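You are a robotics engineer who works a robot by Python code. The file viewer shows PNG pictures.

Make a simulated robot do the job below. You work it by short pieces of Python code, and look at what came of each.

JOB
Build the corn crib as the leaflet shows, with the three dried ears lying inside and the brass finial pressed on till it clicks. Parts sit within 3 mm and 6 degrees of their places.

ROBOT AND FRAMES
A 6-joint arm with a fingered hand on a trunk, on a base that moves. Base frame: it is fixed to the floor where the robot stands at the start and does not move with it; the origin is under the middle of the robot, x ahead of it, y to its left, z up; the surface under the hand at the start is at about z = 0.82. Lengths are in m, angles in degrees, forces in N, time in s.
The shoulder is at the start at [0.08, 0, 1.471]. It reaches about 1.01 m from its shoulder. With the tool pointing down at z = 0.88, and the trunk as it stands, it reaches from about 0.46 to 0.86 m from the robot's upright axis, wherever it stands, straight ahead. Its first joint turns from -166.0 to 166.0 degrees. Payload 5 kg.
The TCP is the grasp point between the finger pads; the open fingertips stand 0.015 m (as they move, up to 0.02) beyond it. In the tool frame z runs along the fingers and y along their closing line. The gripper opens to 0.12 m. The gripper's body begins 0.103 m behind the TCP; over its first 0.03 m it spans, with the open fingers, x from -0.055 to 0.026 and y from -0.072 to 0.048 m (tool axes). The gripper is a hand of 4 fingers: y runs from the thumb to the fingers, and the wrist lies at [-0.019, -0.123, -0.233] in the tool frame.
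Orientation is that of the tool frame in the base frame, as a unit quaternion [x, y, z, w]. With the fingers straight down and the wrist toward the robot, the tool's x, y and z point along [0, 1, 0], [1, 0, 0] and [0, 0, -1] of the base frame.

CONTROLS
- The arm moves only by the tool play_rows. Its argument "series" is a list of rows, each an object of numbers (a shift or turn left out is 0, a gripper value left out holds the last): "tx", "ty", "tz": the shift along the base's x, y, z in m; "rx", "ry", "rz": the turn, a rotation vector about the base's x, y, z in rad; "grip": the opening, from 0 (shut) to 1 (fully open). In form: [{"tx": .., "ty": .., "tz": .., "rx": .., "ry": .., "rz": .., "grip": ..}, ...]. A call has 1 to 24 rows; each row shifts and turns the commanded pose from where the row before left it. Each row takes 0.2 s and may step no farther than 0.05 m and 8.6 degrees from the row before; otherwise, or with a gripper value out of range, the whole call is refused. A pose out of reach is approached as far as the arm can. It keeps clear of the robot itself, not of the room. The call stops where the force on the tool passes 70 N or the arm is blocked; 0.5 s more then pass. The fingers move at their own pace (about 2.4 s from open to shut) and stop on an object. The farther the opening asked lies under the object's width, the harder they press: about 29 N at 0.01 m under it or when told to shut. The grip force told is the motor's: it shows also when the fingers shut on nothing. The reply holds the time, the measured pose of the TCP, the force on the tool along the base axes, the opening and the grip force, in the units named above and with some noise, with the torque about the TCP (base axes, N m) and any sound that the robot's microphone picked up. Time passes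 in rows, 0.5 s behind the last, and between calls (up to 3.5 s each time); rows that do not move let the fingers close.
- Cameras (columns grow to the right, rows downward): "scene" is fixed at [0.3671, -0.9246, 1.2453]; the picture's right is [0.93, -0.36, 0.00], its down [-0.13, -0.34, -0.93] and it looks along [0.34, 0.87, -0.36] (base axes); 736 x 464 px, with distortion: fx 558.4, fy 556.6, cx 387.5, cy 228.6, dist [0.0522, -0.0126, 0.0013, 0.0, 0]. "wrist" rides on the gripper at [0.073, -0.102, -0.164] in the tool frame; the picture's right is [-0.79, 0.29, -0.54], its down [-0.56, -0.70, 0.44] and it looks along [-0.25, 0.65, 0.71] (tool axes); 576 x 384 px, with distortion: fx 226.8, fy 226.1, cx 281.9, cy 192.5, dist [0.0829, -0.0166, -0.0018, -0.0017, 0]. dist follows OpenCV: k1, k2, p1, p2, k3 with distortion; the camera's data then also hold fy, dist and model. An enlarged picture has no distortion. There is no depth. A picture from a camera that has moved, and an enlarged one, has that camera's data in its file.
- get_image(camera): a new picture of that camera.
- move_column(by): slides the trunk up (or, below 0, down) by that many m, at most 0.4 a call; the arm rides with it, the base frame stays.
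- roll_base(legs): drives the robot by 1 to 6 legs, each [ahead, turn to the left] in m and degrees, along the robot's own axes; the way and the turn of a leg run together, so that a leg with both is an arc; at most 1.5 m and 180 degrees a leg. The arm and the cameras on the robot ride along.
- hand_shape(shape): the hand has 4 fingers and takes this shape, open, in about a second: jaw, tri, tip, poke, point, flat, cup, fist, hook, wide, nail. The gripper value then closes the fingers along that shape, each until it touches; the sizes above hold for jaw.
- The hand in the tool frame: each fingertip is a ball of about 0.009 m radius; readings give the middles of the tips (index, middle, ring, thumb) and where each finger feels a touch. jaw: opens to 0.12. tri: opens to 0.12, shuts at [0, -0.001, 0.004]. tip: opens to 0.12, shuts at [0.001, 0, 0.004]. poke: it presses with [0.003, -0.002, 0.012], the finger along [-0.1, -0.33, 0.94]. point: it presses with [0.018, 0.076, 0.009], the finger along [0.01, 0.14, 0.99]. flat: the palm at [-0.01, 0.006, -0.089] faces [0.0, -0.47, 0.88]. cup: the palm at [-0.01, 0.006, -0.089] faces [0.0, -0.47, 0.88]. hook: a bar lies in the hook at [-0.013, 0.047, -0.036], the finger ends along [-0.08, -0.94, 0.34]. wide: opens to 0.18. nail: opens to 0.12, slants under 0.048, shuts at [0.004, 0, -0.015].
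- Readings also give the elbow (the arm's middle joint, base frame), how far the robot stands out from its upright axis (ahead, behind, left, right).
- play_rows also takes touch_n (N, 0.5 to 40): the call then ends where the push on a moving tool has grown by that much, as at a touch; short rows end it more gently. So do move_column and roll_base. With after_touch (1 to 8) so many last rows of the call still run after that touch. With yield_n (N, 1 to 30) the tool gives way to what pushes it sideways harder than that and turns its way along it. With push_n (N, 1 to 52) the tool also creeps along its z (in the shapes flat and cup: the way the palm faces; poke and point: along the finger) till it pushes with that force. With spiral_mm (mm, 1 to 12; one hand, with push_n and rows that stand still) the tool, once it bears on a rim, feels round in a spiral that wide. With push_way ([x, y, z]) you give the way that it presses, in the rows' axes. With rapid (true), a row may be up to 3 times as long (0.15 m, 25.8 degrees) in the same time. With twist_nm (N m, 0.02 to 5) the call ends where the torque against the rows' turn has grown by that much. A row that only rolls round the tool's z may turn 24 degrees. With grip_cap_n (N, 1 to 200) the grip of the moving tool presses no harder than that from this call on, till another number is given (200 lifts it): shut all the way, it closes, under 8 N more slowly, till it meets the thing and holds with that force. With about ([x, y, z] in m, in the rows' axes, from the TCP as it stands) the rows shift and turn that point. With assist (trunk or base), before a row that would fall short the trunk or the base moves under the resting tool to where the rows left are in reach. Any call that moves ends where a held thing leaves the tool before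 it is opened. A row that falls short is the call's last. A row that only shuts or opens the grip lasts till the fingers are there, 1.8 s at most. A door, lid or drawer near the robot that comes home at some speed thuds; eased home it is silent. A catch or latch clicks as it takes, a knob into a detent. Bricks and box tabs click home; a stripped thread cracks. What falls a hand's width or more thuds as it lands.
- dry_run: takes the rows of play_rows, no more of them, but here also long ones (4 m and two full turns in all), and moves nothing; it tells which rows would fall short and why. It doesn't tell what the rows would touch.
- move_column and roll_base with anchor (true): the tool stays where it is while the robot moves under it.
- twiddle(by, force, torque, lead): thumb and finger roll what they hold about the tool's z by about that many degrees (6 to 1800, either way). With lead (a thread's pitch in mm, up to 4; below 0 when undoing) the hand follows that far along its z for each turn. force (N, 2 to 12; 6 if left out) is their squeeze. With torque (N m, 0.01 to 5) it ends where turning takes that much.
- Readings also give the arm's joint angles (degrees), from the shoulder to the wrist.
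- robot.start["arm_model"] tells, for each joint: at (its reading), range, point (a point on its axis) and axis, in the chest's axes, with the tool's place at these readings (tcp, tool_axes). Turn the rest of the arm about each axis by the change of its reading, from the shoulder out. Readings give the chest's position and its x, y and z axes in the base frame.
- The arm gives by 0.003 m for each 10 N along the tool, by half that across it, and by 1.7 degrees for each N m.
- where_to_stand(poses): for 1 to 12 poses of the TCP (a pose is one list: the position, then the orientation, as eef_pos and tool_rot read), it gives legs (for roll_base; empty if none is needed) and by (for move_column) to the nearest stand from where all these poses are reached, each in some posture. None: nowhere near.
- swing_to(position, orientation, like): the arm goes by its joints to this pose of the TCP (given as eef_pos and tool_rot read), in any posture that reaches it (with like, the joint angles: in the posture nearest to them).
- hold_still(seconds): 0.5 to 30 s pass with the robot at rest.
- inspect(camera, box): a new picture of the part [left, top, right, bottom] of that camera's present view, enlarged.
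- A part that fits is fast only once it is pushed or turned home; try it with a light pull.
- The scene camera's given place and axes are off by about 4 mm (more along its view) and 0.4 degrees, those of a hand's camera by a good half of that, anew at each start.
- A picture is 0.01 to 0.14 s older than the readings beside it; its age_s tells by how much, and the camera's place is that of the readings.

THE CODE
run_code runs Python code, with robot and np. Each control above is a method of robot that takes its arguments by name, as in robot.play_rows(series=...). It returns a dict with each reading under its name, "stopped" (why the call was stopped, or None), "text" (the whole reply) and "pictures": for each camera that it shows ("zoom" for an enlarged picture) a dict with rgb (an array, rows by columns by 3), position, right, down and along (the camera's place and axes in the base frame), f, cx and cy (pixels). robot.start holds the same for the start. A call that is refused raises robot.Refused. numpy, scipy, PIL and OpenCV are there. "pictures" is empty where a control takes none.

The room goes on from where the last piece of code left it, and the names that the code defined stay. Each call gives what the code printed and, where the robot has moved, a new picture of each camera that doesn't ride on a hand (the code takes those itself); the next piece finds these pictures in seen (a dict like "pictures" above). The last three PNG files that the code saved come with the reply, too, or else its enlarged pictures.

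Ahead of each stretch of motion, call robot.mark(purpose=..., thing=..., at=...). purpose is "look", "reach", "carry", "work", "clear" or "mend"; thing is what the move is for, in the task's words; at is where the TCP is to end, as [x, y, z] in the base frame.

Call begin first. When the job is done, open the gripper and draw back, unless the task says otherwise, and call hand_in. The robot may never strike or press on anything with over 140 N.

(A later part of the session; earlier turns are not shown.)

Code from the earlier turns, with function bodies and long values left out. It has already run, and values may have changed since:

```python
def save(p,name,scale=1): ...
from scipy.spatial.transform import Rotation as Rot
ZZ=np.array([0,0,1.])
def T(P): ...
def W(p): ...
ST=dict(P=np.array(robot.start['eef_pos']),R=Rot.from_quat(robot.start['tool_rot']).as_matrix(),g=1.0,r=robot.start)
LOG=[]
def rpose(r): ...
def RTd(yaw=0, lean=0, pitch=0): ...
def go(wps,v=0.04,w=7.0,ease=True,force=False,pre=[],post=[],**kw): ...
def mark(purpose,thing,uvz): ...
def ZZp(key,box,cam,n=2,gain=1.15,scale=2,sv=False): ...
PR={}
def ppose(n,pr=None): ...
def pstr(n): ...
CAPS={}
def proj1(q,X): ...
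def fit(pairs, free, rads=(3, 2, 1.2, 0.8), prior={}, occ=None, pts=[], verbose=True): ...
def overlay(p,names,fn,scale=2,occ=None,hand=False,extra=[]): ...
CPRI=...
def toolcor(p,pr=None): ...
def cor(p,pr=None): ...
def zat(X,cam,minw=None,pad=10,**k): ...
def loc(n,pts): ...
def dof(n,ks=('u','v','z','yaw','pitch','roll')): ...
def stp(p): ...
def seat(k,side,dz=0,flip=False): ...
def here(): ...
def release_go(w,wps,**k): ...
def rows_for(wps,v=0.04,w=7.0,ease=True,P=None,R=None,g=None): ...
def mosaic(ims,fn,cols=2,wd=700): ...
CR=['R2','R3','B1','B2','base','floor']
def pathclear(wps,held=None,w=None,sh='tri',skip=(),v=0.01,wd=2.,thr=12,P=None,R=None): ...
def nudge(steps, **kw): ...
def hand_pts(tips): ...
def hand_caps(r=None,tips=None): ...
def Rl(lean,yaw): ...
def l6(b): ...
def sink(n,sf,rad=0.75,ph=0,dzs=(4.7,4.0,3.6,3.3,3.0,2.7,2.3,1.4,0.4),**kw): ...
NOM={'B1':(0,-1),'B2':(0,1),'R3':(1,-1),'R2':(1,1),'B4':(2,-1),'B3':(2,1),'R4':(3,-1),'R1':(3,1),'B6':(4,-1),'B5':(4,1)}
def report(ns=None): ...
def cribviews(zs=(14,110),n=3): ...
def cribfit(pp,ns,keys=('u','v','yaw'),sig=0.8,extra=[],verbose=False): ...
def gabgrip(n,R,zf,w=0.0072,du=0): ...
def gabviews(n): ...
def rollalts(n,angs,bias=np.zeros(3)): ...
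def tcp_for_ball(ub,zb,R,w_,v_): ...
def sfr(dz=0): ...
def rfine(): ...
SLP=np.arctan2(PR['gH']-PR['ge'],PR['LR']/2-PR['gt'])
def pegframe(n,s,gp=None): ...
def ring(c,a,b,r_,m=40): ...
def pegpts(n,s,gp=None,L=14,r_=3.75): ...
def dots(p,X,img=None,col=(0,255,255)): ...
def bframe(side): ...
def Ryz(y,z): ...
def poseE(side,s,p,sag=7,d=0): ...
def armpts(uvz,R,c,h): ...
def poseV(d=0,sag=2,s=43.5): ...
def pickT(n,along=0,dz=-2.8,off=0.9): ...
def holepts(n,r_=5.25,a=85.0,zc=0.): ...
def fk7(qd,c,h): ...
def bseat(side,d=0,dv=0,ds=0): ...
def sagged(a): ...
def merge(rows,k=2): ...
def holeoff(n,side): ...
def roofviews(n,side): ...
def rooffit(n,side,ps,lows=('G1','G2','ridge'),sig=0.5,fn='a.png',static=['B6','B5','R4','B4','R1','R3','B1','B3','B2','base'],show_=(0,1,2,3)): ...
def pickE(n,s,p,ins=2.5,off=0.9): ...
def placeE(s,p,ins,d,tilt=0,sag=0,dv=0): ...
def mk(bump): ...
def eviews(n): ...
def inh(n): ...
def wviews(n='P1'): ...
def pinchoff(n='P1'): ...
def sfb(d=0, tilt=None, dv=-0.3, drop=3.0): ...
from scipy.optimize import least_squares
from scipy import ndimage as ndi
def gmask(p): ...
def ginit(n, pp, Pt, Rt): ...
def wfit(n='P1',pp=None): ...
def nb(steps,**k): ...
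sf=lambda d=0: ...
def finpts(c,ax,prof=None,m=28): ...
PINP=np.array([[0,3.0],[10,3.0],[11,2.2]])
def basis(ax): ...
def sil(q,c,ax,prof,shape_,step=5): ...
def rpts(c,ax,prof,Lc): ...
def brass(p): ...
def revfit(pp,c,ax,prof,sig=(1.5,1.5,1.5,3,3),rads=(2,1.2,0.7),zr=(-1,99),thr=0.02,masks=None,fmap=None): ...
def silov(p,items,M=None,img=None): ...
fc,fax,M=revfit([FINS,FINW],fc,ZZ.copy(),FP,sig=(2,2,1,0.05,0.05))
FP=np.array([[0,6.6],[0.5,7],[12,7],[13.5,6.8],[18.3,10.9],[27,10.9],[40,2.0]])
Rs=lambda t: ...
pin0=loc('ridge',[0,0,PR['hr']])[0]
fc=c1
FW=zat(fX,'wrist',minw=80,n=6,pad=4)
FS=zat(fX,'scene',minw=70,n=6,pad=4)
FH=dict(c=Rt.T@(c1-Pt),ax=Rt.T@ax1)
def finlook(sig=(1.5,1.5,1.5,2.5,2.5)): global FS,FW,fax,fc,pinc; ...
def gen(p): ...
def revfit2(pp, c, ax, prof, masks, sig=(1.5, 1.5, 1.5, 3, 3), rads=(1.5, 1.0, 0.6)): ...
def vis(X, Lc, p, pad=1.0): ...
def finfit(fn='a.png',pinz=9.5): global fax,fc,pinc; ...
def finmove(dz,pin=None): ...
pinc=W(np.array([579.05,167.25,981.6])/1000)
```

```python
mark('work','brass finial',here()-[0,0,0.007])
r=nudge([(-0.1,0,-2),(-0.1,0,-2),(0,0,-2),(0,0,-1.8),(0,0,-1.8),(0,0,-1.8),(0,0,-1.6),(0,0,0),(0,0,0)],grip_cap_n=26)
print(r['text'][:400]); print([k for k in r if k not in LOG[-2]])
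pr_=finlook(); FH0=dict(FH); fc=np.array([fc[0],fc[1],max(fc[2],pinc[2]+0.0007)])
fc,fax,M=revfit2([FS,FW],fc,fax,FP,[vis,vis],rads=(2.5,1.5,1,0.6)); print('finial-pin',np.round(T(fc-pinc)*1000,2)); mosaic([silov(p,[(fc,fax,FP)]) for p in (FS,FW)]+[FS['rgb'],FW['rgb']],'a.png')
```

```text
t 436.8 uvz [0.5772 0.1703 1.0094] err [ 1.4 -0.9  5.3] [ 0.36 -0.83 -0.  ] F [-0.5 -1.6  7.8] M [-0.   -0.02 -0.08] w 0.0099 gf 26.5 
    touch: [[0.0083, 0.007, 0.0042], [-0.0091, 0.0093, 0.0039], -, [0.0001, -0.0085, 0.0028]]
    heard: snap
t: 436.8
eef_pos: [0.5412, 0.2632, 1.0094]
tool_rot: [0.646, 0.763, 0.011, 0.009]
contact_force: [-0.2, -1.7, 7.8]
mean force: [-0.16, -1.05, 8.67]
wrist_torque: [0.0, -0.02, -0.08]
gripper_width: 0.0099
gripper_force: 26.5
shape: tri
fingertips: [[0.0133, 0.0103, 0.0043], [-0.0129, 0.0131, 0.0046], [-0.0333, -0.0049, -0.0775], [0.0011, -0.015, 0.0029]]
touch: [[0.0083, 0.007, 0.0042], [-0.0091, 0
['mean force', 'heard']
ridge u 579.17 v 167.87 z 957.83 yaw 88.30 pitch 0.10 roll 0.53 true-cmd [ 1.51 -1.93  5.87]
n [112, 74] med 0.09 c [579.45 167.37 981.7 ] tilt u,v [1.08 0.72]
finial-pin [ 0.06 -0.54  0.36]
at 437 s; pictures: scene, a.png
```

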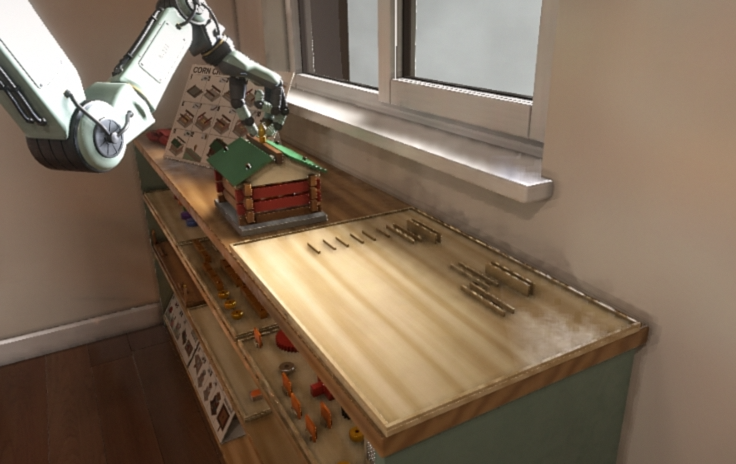

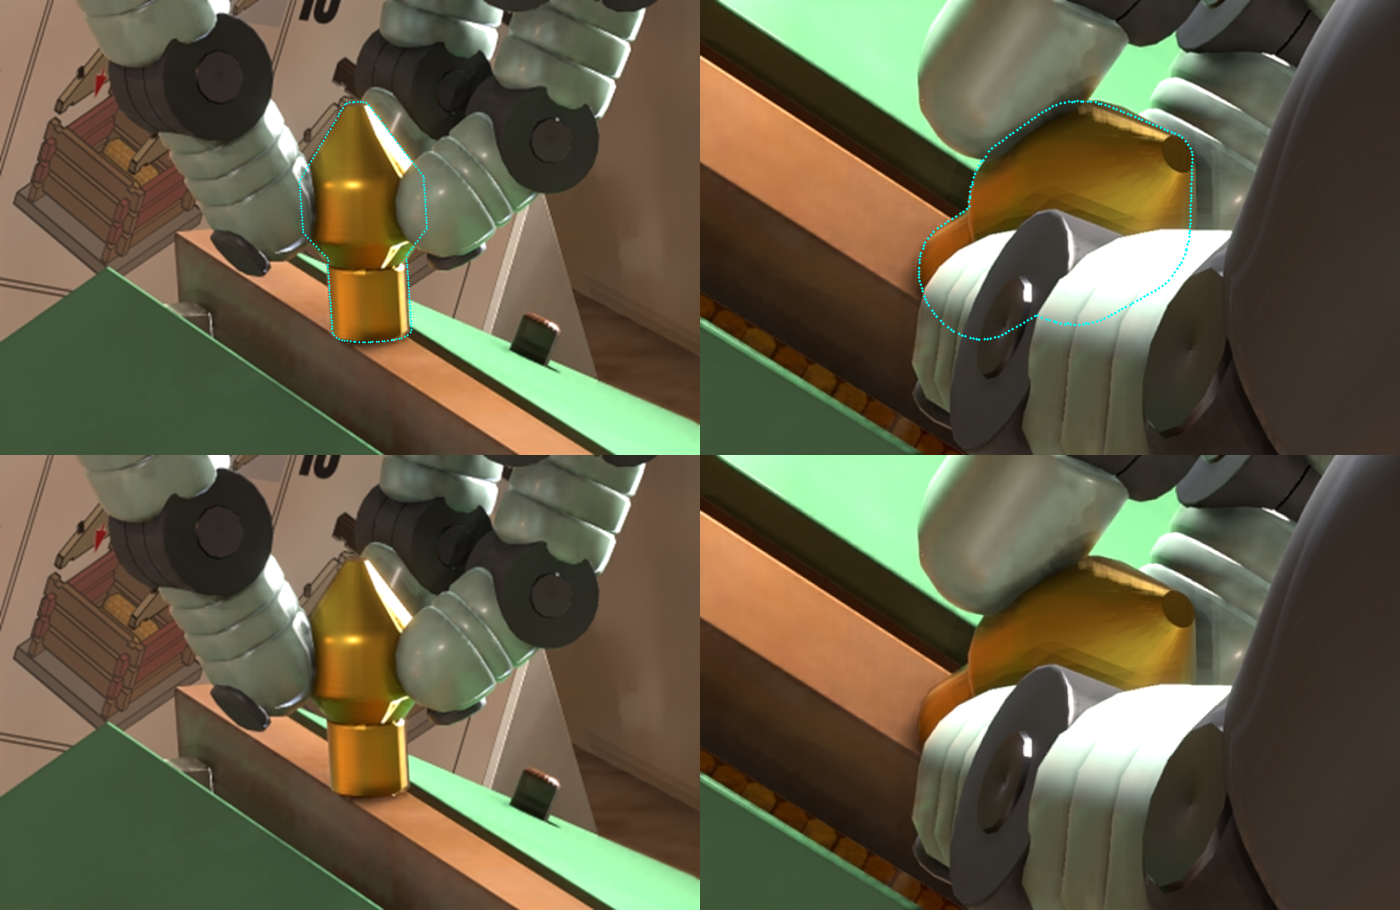

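```python
z0=PR['ridge.z']
r=nudge([(0,-0.2,3.0),(0,-0.1,2.6),(0,0,1.7),(0,0,0),(0,0,0)])
print(r.get('mean force'))
Pt,Rt=rpose(ST['r']); X=np.vstack([finpts(fc,fax),finpts(pin0,ZZ,PINP)]); FW=zat(X,'wrist',minw=80,n=8,pad=4); FS=zat(X,'scene',minw=60,n=8,pad=2)
pe=zat(loc('ridge',[[x,y,z] for x in (-110,-70) for y in (-20,20) for z in (-10,30)]),'scene',n=6,pad=2,minw=70)
keep={k:PR[k] for k in dof('ridge')}
fit([(p,CR) for p in (FS,pe)],['ridge.z','ridge.pitch'],rads=(3,2,1.0),prior={'ridge.z':(z0+1,2),'ridge.pitch':(0,1)})
f2,a2,M=revfit2([FS],fc+[0,0,0.0012],fax,FP,[vis],sig=(0.5,0.3,2,1,0.3),rads=(2.5,1.5,1,0.6)); print('ridge rose',round(PR['ridge.z']-z0,2),'finial rose',round((f2-fc)[2]*1000,2))
mosaic([FS['rgb'],overlay(pe,CR,None)],'a.png')
```

```text
t 437.9 uvz [0.5745 0.17   1.0104] err [-1.2 -0.9 -1. ] [ 0.3  -0.58  0.16] F [-0.3 -0.1 -0.5] M [-0.01  0.   -0.04] w 0.0094 gf 26.1 
    touch: [[0.0079, 0.0075, 0.0046], [-0.0092, 0.0086, 0.0045], -, [0.0, -0.0081, 0.0027]]
[0.12, -0.31, -0.3]
fit n=871 med|res| 0.27 mm ridge.z=958.06(0.11) ridge.pitch=0.19(0.08)
n [118] med 0.16 c [578.83 167.48 982.39] tilt u,v [ 1.08 -0.89]
ridge rose 0.22 finial rose 0.68
at 438 s; pictures: scene, a.png
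```

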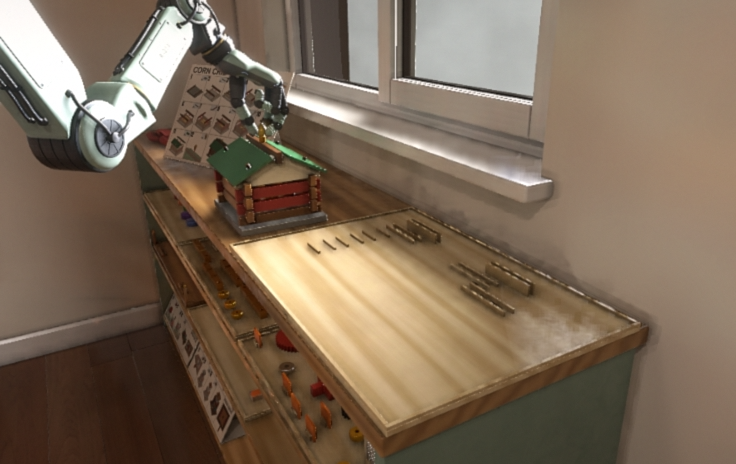

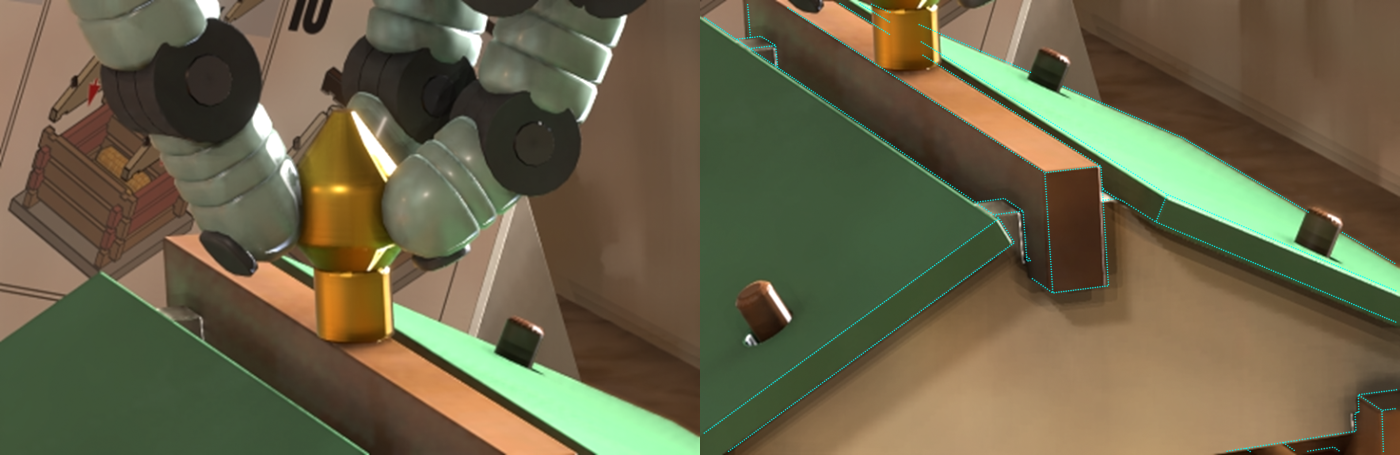

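```python
r=nudge([(0.3,0,1.6),(0,0,0),(0,0,0)])
print(r.get('mean force'))
FS=zat(X,'scene',minw=60,n=8,pad=2); FW=zat(X,'wrist',minw=80,n=4,pad=4)
pe=zat(loc('ridge',[[x,y,z] for x in (-110,-70) for y in (-20,20) for z in (-10,30)]),'scene',n=6,pad=2,minw=70)
fit([(p,CR) for p in (FS,pe)],['ridge.z','ridge.pitch','ridge.u'],rads=(3,2,1.0),prior={'ridge.z':(z0+1.5,2),'ridge.pitch':(0,1),'ridge.u':(PR['ridge.u'],0.5)})
f2,a2,M=revfit2([FS],fc+[0,0,0.002],fax,FP,[vis],sig=(0.5,0.3,2,1,0.3),rads=(2.5,1.5,1,0.6)); print('ridge rose',round(PR['ridge.z']-z0,2),'finial rose',round((f2-fc)[2]*1000,2))
mosaic([FS['rgb'],overlay(pe,CR,None)],'a.png')
```

```text
t 438.6 uvz [0.5763 0.1706 1.0114] err [ 0.2 -0.3 -1.6] [ 0.39 -0.51  0.16] F [ 0.5  0.7 -0.6] M [-0.03  0.   -0.01] w 0.0085 gf 26.5 
    touch: [[0.0068, 0.0086, 0.0049], [-0.0083, 0.0101, 0.0053], -, [0.0001, -0.0089, 0.0043]]
[0.21, 0.17, -0.69]
fit n=890 med|res| 0.27 mm ridge.z=959.85(0.12) ridge.pitch=0.57(0.07) ridge.u=578.95(0.10)
n [122] med 0.11 c [579.13 167.47 983.71] tilt u,v [1.04 0.45]
ridge rose 2.02 finial rose 2.0
at 439 s; pictures: scene, a.png
```

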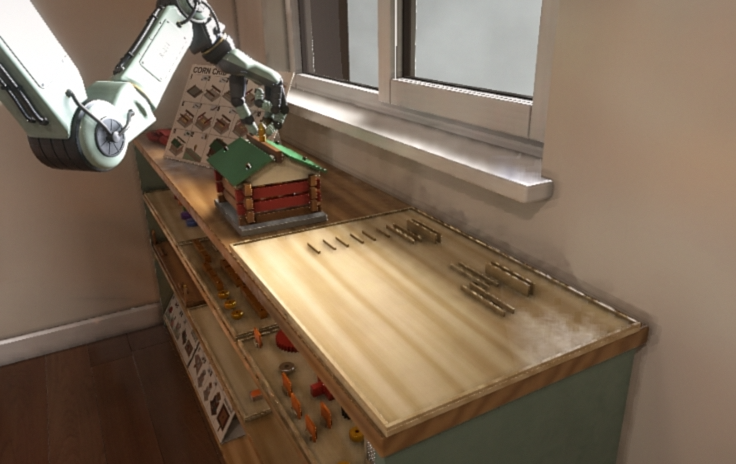

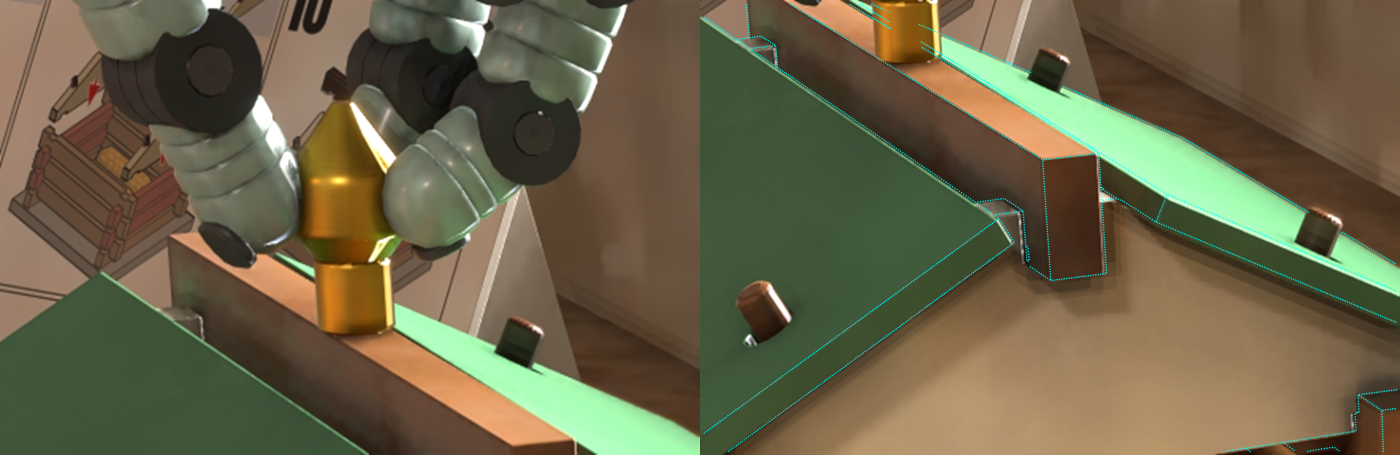

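```python
r=nudge([(0,0,-1.4),(0,0,-1.4)])
PR.update(keep); PR['ridge.z']=z0
if r['contact_force'][2]<4:
    h0=here(); fcz=loc('ridge',[0,0,PR['hr']])[0]; CAPS['finial']=[(fcz+[0,0,0.019],fcz+[0,0,0.027],0.011),(fcz+[0,0,0.005],fcz+[0,0,0.037],0.004)]; CAPS.pop('pin',None)
    wps=[(h0+[0,0,0.042],ST['R'],0.05,0.02),(np.array([0.52,0.14,1.068]),RTd(0,8),0.07)]
    g0=ST['g']; ST['g']=0.04/0.12; pathclear(wps,thr=30); ST['g']=g0
    mark('clear','brass finial',wps[-1][0])
    r=release_go(0.04,wps)
```

```text
t 439.1 uvz [0.5764 0.1697 1.0103] err [ 0.3 -1.2  0.1] [ 0.4  -0.34  0.16] F [ 0.8 -0.3  0.2] M [0.01 0.07 0.01] w 0.0092 gf 25.7 
    touch: [[0.0061, 0.008, 0.0052], [-0.0087, 0.0105, 0.0054], -, [-0.0015, -0.0085, 0.0042]]
hand {'finial': (9.5, 'm3', [576, 171, 1020]), 'P1': (29.1, 'in', [576, 171, 1020])}
reach 12
t 442.0 uvz [0.5211 0.138  1.0681] err [ 1.1 -2.   0.1] [ 0.67 -0.6   0.07] F [ 0.4 -0.1 -0.9] M [-0.01  0.01 -0.01] w 0.0676 gf 0.1
at 442 s; pictures: scene
```

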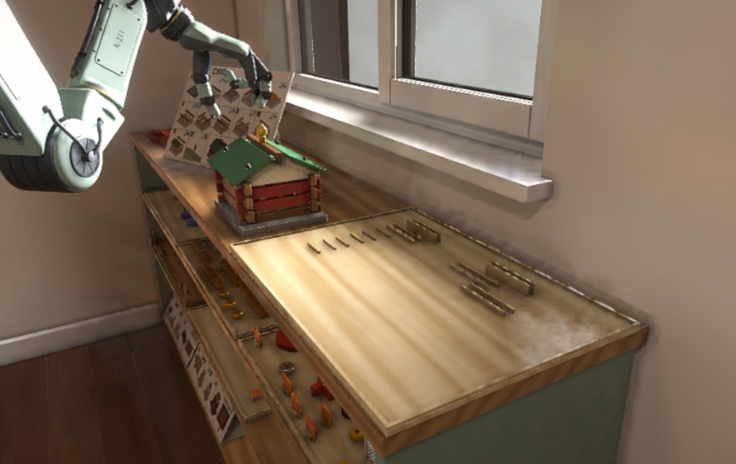

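```python
pp=[]
for x in (-1,1):
    for y in (-1,1):
        X=loc('base',[[x*a,y*b_,z] for a in (20,100) for b_ in (50,115) for z in (-14,140)]); pp+=[zat(X,'wrist',n=4,pad=2,minw=110),zat(X,'scene',n=6,pad=2,minw=122)]
pp=[p for p in pp if p]
ns=['B1','B2','R3','R2','B4','B3','R4','R1','B6','B5','G1','G2','ridge','P1','P2']
wp=[p for p in pp if p['cam']=='wrist']; sk=stp(wp[0])
fit([(p,CR) for p in wp],sk,rads=(3,1.8,1.0),prior={k:CPRI[k] for k in sk})
cribfit(pp,ns,sig=0.5,extra=['ridge.z','ridge.pitch','ridge.roll','P1.z','P2.z','P1.roll','P2.roll'],verbose=False)
report(list(NOM))
Pb,Rb=ppose('base'); zg=(Rb.T@(seat(5,1)[0]-Pb))[2]*1000
print('ridge off',np.round(Rb.T@(ppose('ridge')[0]-Pb)*1000-[0,0,zg+PR['gH']-PR['gn']-PR['ndr']],2),pstr('ridge'))
for n,s in (('P2',-1),('P1',1)):
    nom=np.array([s*(PR['gp']+PR['bt']/2*np.sin(SLP)),0,zg+PR['gH']-(PR['gp']-PR['gt'])*np.tan(SLP)+PR['bt']/2*np.cos(SLP)]); d=Rb.T@(ppose(n)[0]-Pb)*1000-nom; print(n,np.round(d,2),round(np.linalg.norm(d),2),pstr(n))
pq=zat(loc('base',[[a,b_,z] for a in (-92,92) for b_ in (-112,112) for z in (-14,170)]),'scene',n=6,pad=2); save(pq,'a.png',2)
pw=ZZp('w1',[60,60,460,330],'wrist',n=3); overlay(pw,CR,'b.png')
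pl=ZZp('lf',[155,60,300,175],'scene',n=6); save(pl,'c.png',2)
```

```text
fit n=1271 med|res| 0.15 mm 
   B1 off [-0.75 -1.16  0.34] |1.4| yaw 0.02 roll 0.0
   B2 off [-0.66 -0.41  0.13] |0.8| yaw 0.10 roll 0.0
   R3 off [-1.35 -0.94  0.17] |1.7| yaw -0.10 roll 0.4
   R2 off [-0.58 -0.9   0.12] |1.1| yaw -0.13 roll -0.1
   B4 off [-1.5  -0.96  0.08] |1.8| yaw -0.12 roll 1.2
   B3 off [-1.04 -1.39  0.14] |1.7| yaw -0.16 roll 0.7
   R4 off [-1.17 -1.83  0.47] |2.2| yaw -0.45 roll -0.9
   R1 off [-0.47 -1.25  0.5 ] |1.4| yaw -0.27 roll -0.2
   B6 off [-0.82 -0.72  0.48] |1.2| yaw -0.22 roll 0.9
   B5 off [-0.49 -1.24  0.39] |1.4| yaw -0.49 roll 1.1
   G2 off [ 0.07 -0.58  0.3 ] |0.7| yaw -0.34 roll 0.8
   G1 off [-0.54 -1.19  0.2 ] |1.3| yaw -0.36 roll 0.0
ridge off [-0.1   0.21 -0.05] ridge u 578.86 v 167.59 z 957.90 yaw 88.45 pitch -0.08 roll 0.42
P2 [-1.12  0.31 -0.7 ] 1.35 P2 u 522.31 v 169.14 z 951.45 yaw -91.60 pitch 0.06 roll 118.05
P1 [ 0.78 -0.64 -0.61] 1.18 P1 u 635.26 v 165.29 z 951.53 yaw 88.33 pitch -0.04 roll 117.84
at 442 s; pictures: a.png, b.png, c.png
```

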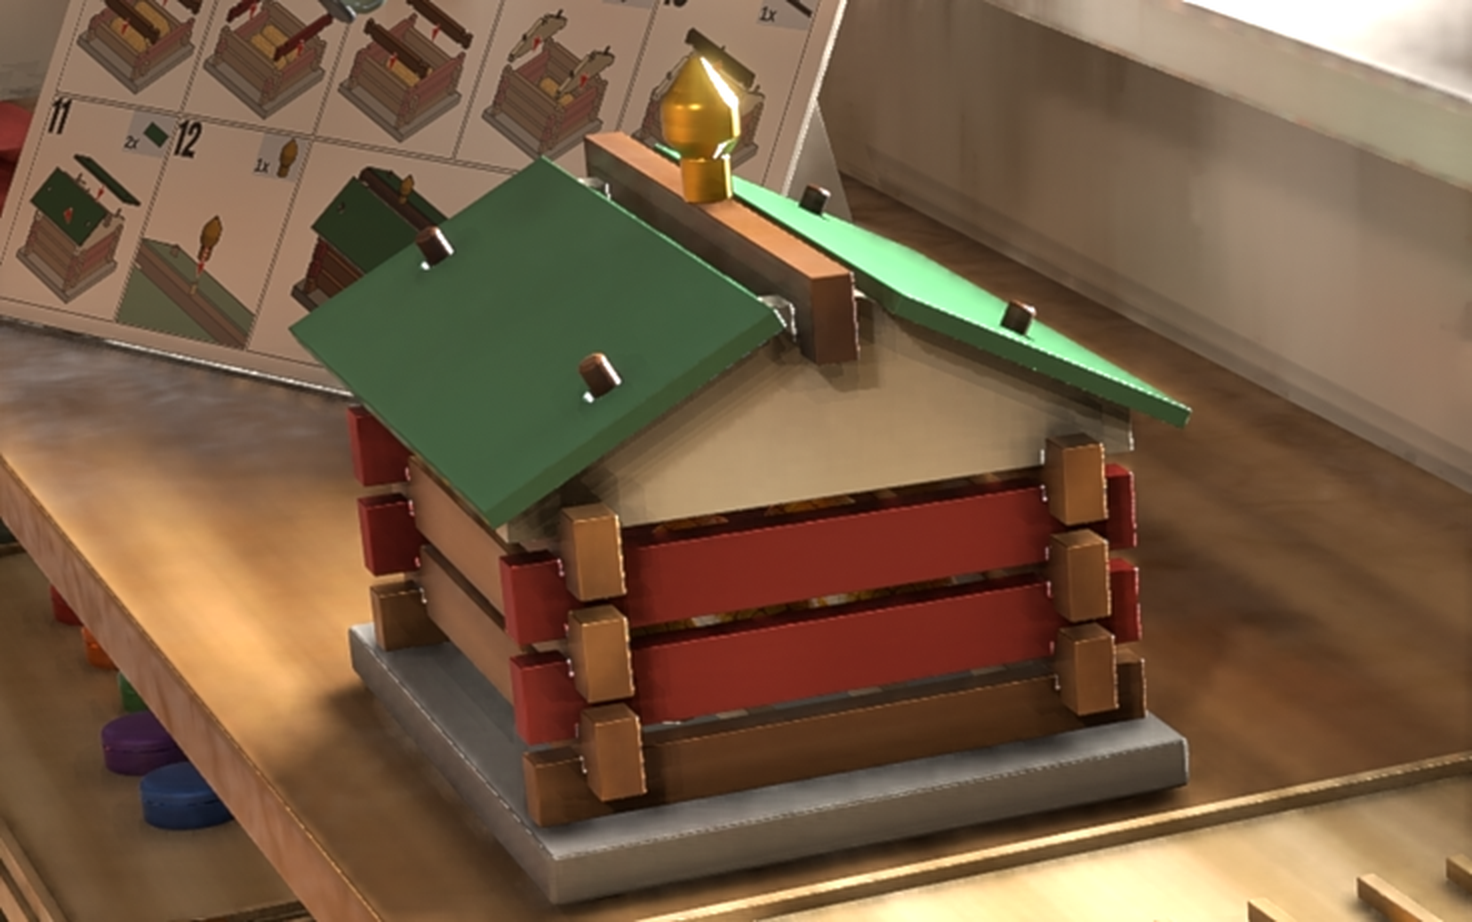

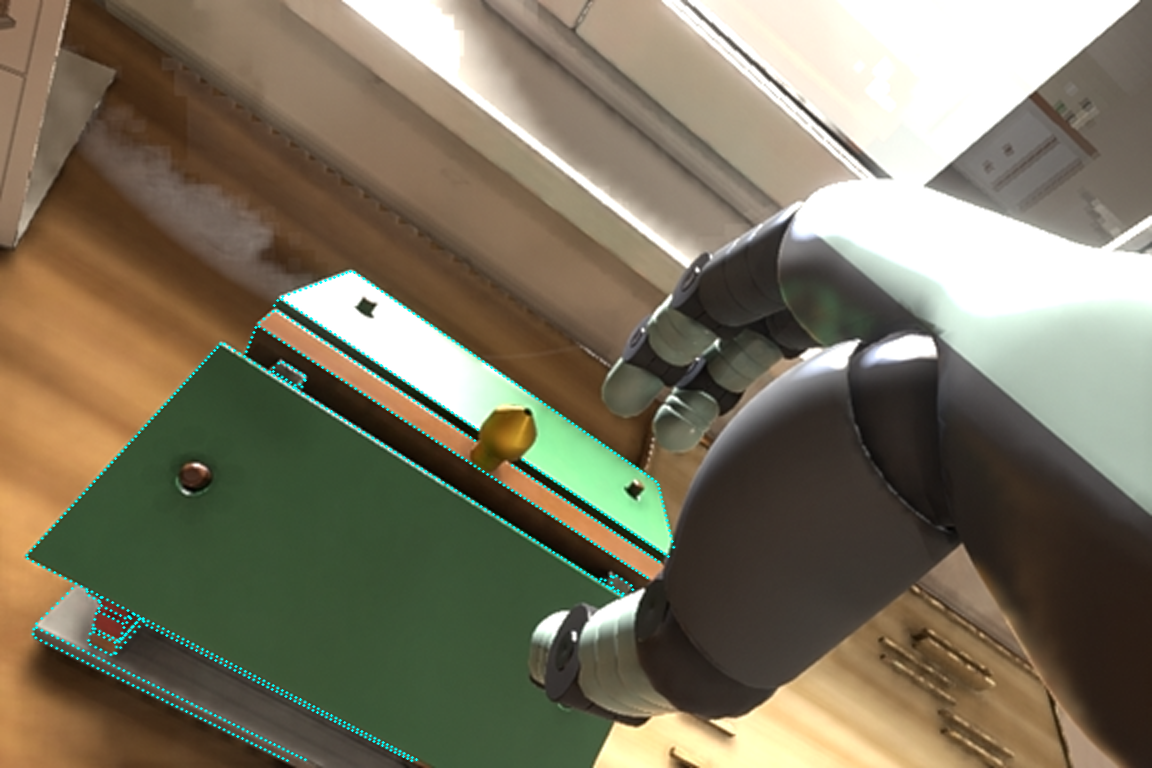

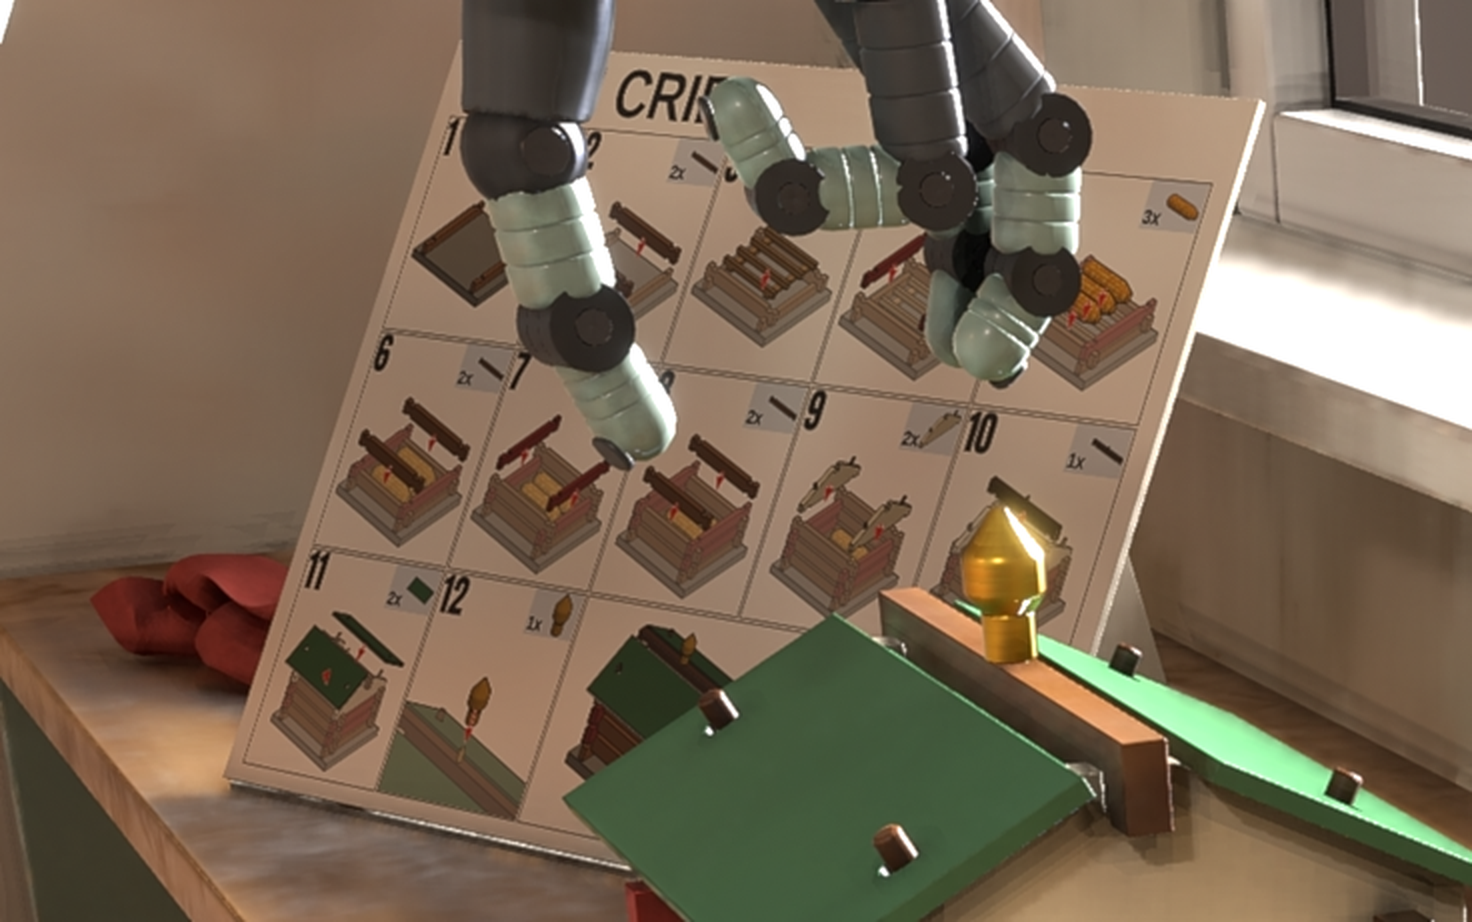

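```python
wps=[(np.array([0.45,0.09,1.08]),RTd(0,15),0.09),(np.array([0.39,0.02,1.08]),RTd(0,22),0.12)]
pathclear(wps,thr=60); rows,poses=rows_for(wps); print(robot.dry_run(series=rows)['text'])
mark('clear','corn crib',wps[-1][0])
r=go(wps)
pq=zat(loc('base',[[a,b_,z] for a in (-92,92) for b_ in (-112,112) for z in (-14,170)]),'scene',n=6,pad=2); overlay(pq,CR,'a.png')
```

```text
hand {'finial': (45.4, 'in', [512, 134, 1069])}
reach -1
would fall short: row 7 (row 7: joint 3 at its end (1 is at the shoulder); short by 0.009 m and 1.0 degrees; the last pose is in reach with the trunk moved by 0.05 m; with assist the robot looks for a place from which the rows are in reach)
fingertips at the last pose, as now bent (base frame): [[0.422, 0.102, 1.092], [0.425, 0.079, 1.092], [0.356, 0.045, 1.136], [0.342, 0.077, 1.059]]
Traceback (most recent call last):
  File "code254", line 4, in <module>
    r=go(wps)
  File "code14", line 54, in go
    if m.min()<1 and not force: raise RuntimeError('reach %s'%m)
                                ^^^^^^^^^^^^^^^^^^^^^^^^^^^^^^^^
RuntimeError: reach [12 12 12  7  3  0 -1]
at 442 s; pictures: scene
```

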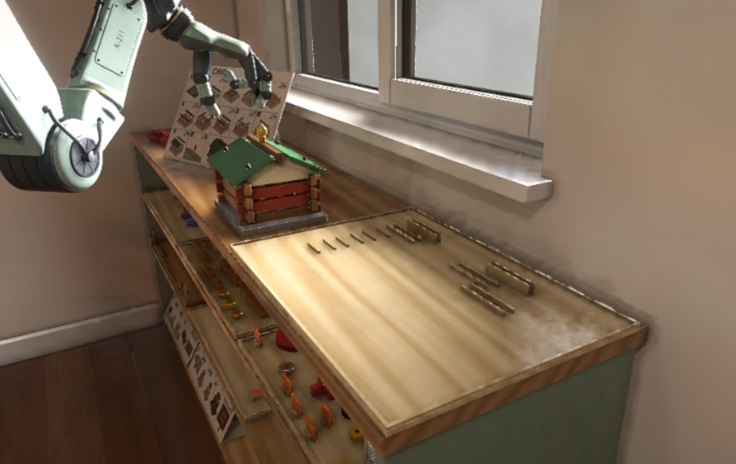

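```python
wps=[(np.array([0.45,0.135,1.08]),RTd(0,14),0.09),(np.array([0.385,0.135,1.08]),RTd(0,18),0.12)]
pathclear(wps,thr=60); rows,poses=rows_for(wps); dr=robot.dry_run(series=rows)['text']; print(dr)
if dr.startswith('every row'):
    mark('clear','corn crib',wps[-1][0])
    r=go(wps)
    pq=zat(loc('base',[[a,b_,z] for a in (-92,92) for b_ in (-112,112) for z in (-14,170)]),'scene',n=6,pad=2); overlay(pq,CR,'a.png')
```

```text
hand {'finial': (44.4, 'in', [510, 139, 1070])}
reach 9
every row is in reach
fingertips at the last pose, as now bent (base frame): [[0.399, 0.215, 1.089], [0.401, 0.192, 1.089], [0.336, 0.158, 1.138], [0.317, 0.189, 1.062]]
t 443.9 uvz [0.3859 0.1343 1.0791] err [ 0.9 -0.7 -0.9] [ 0.23 -0.64  0.15] F [-0.4 -0.4  0.2] M [0.01 0.01 0.01] w 0.1116 gf 0.1
at 444 s; pictures: scene, a.png
```

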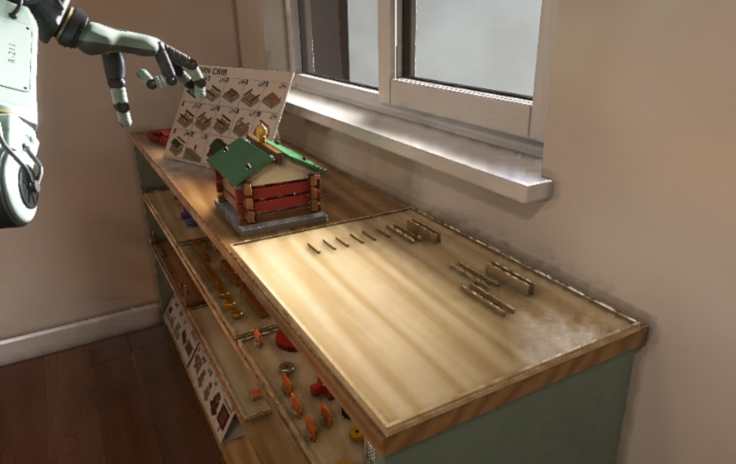

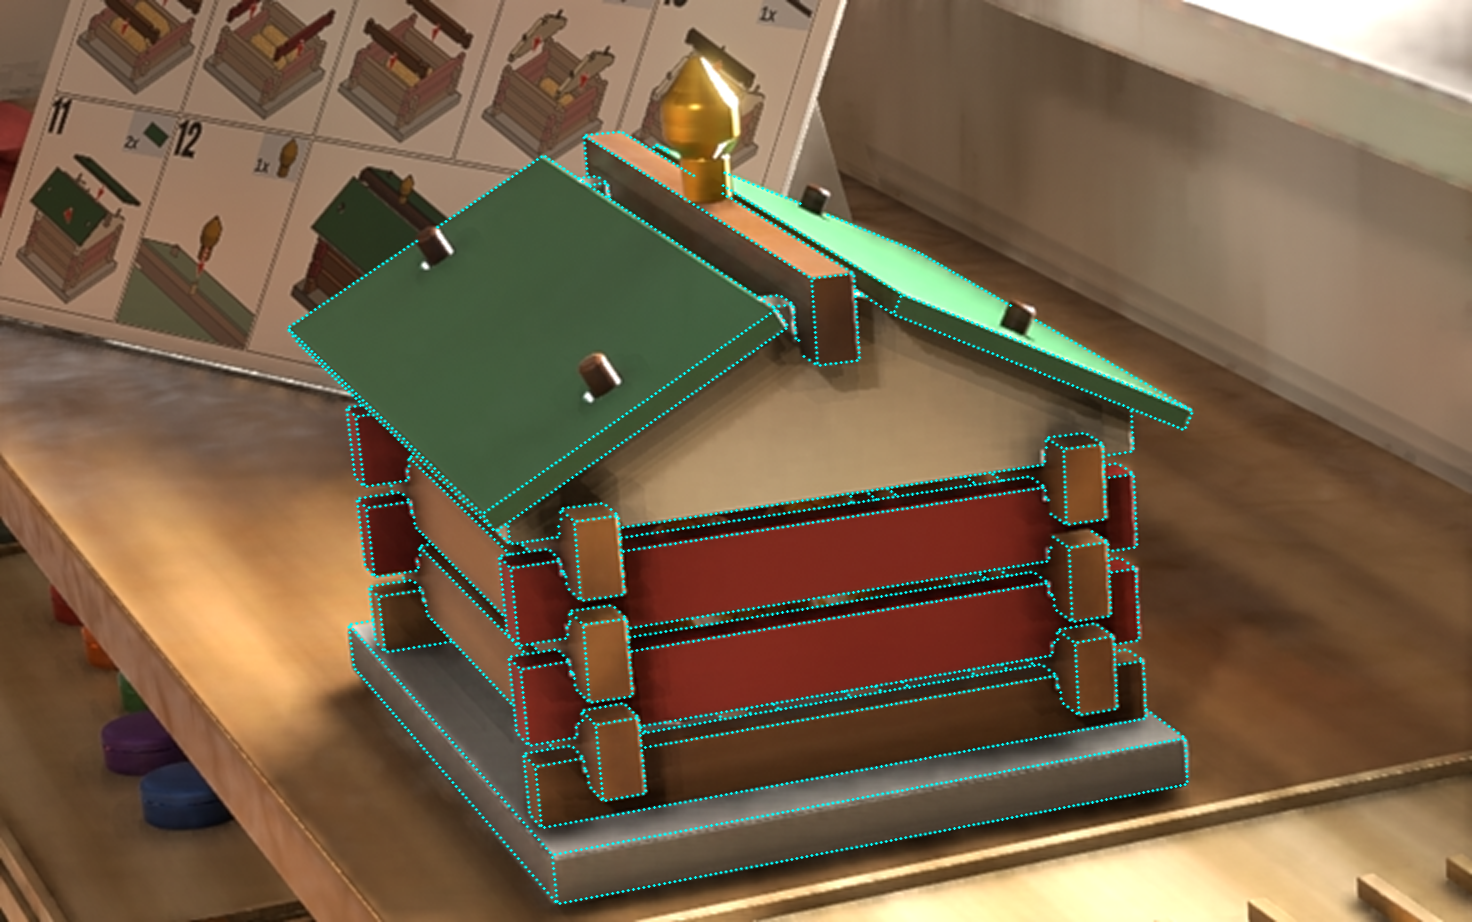

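Request:
hand_in()

```text
Handed in.
```

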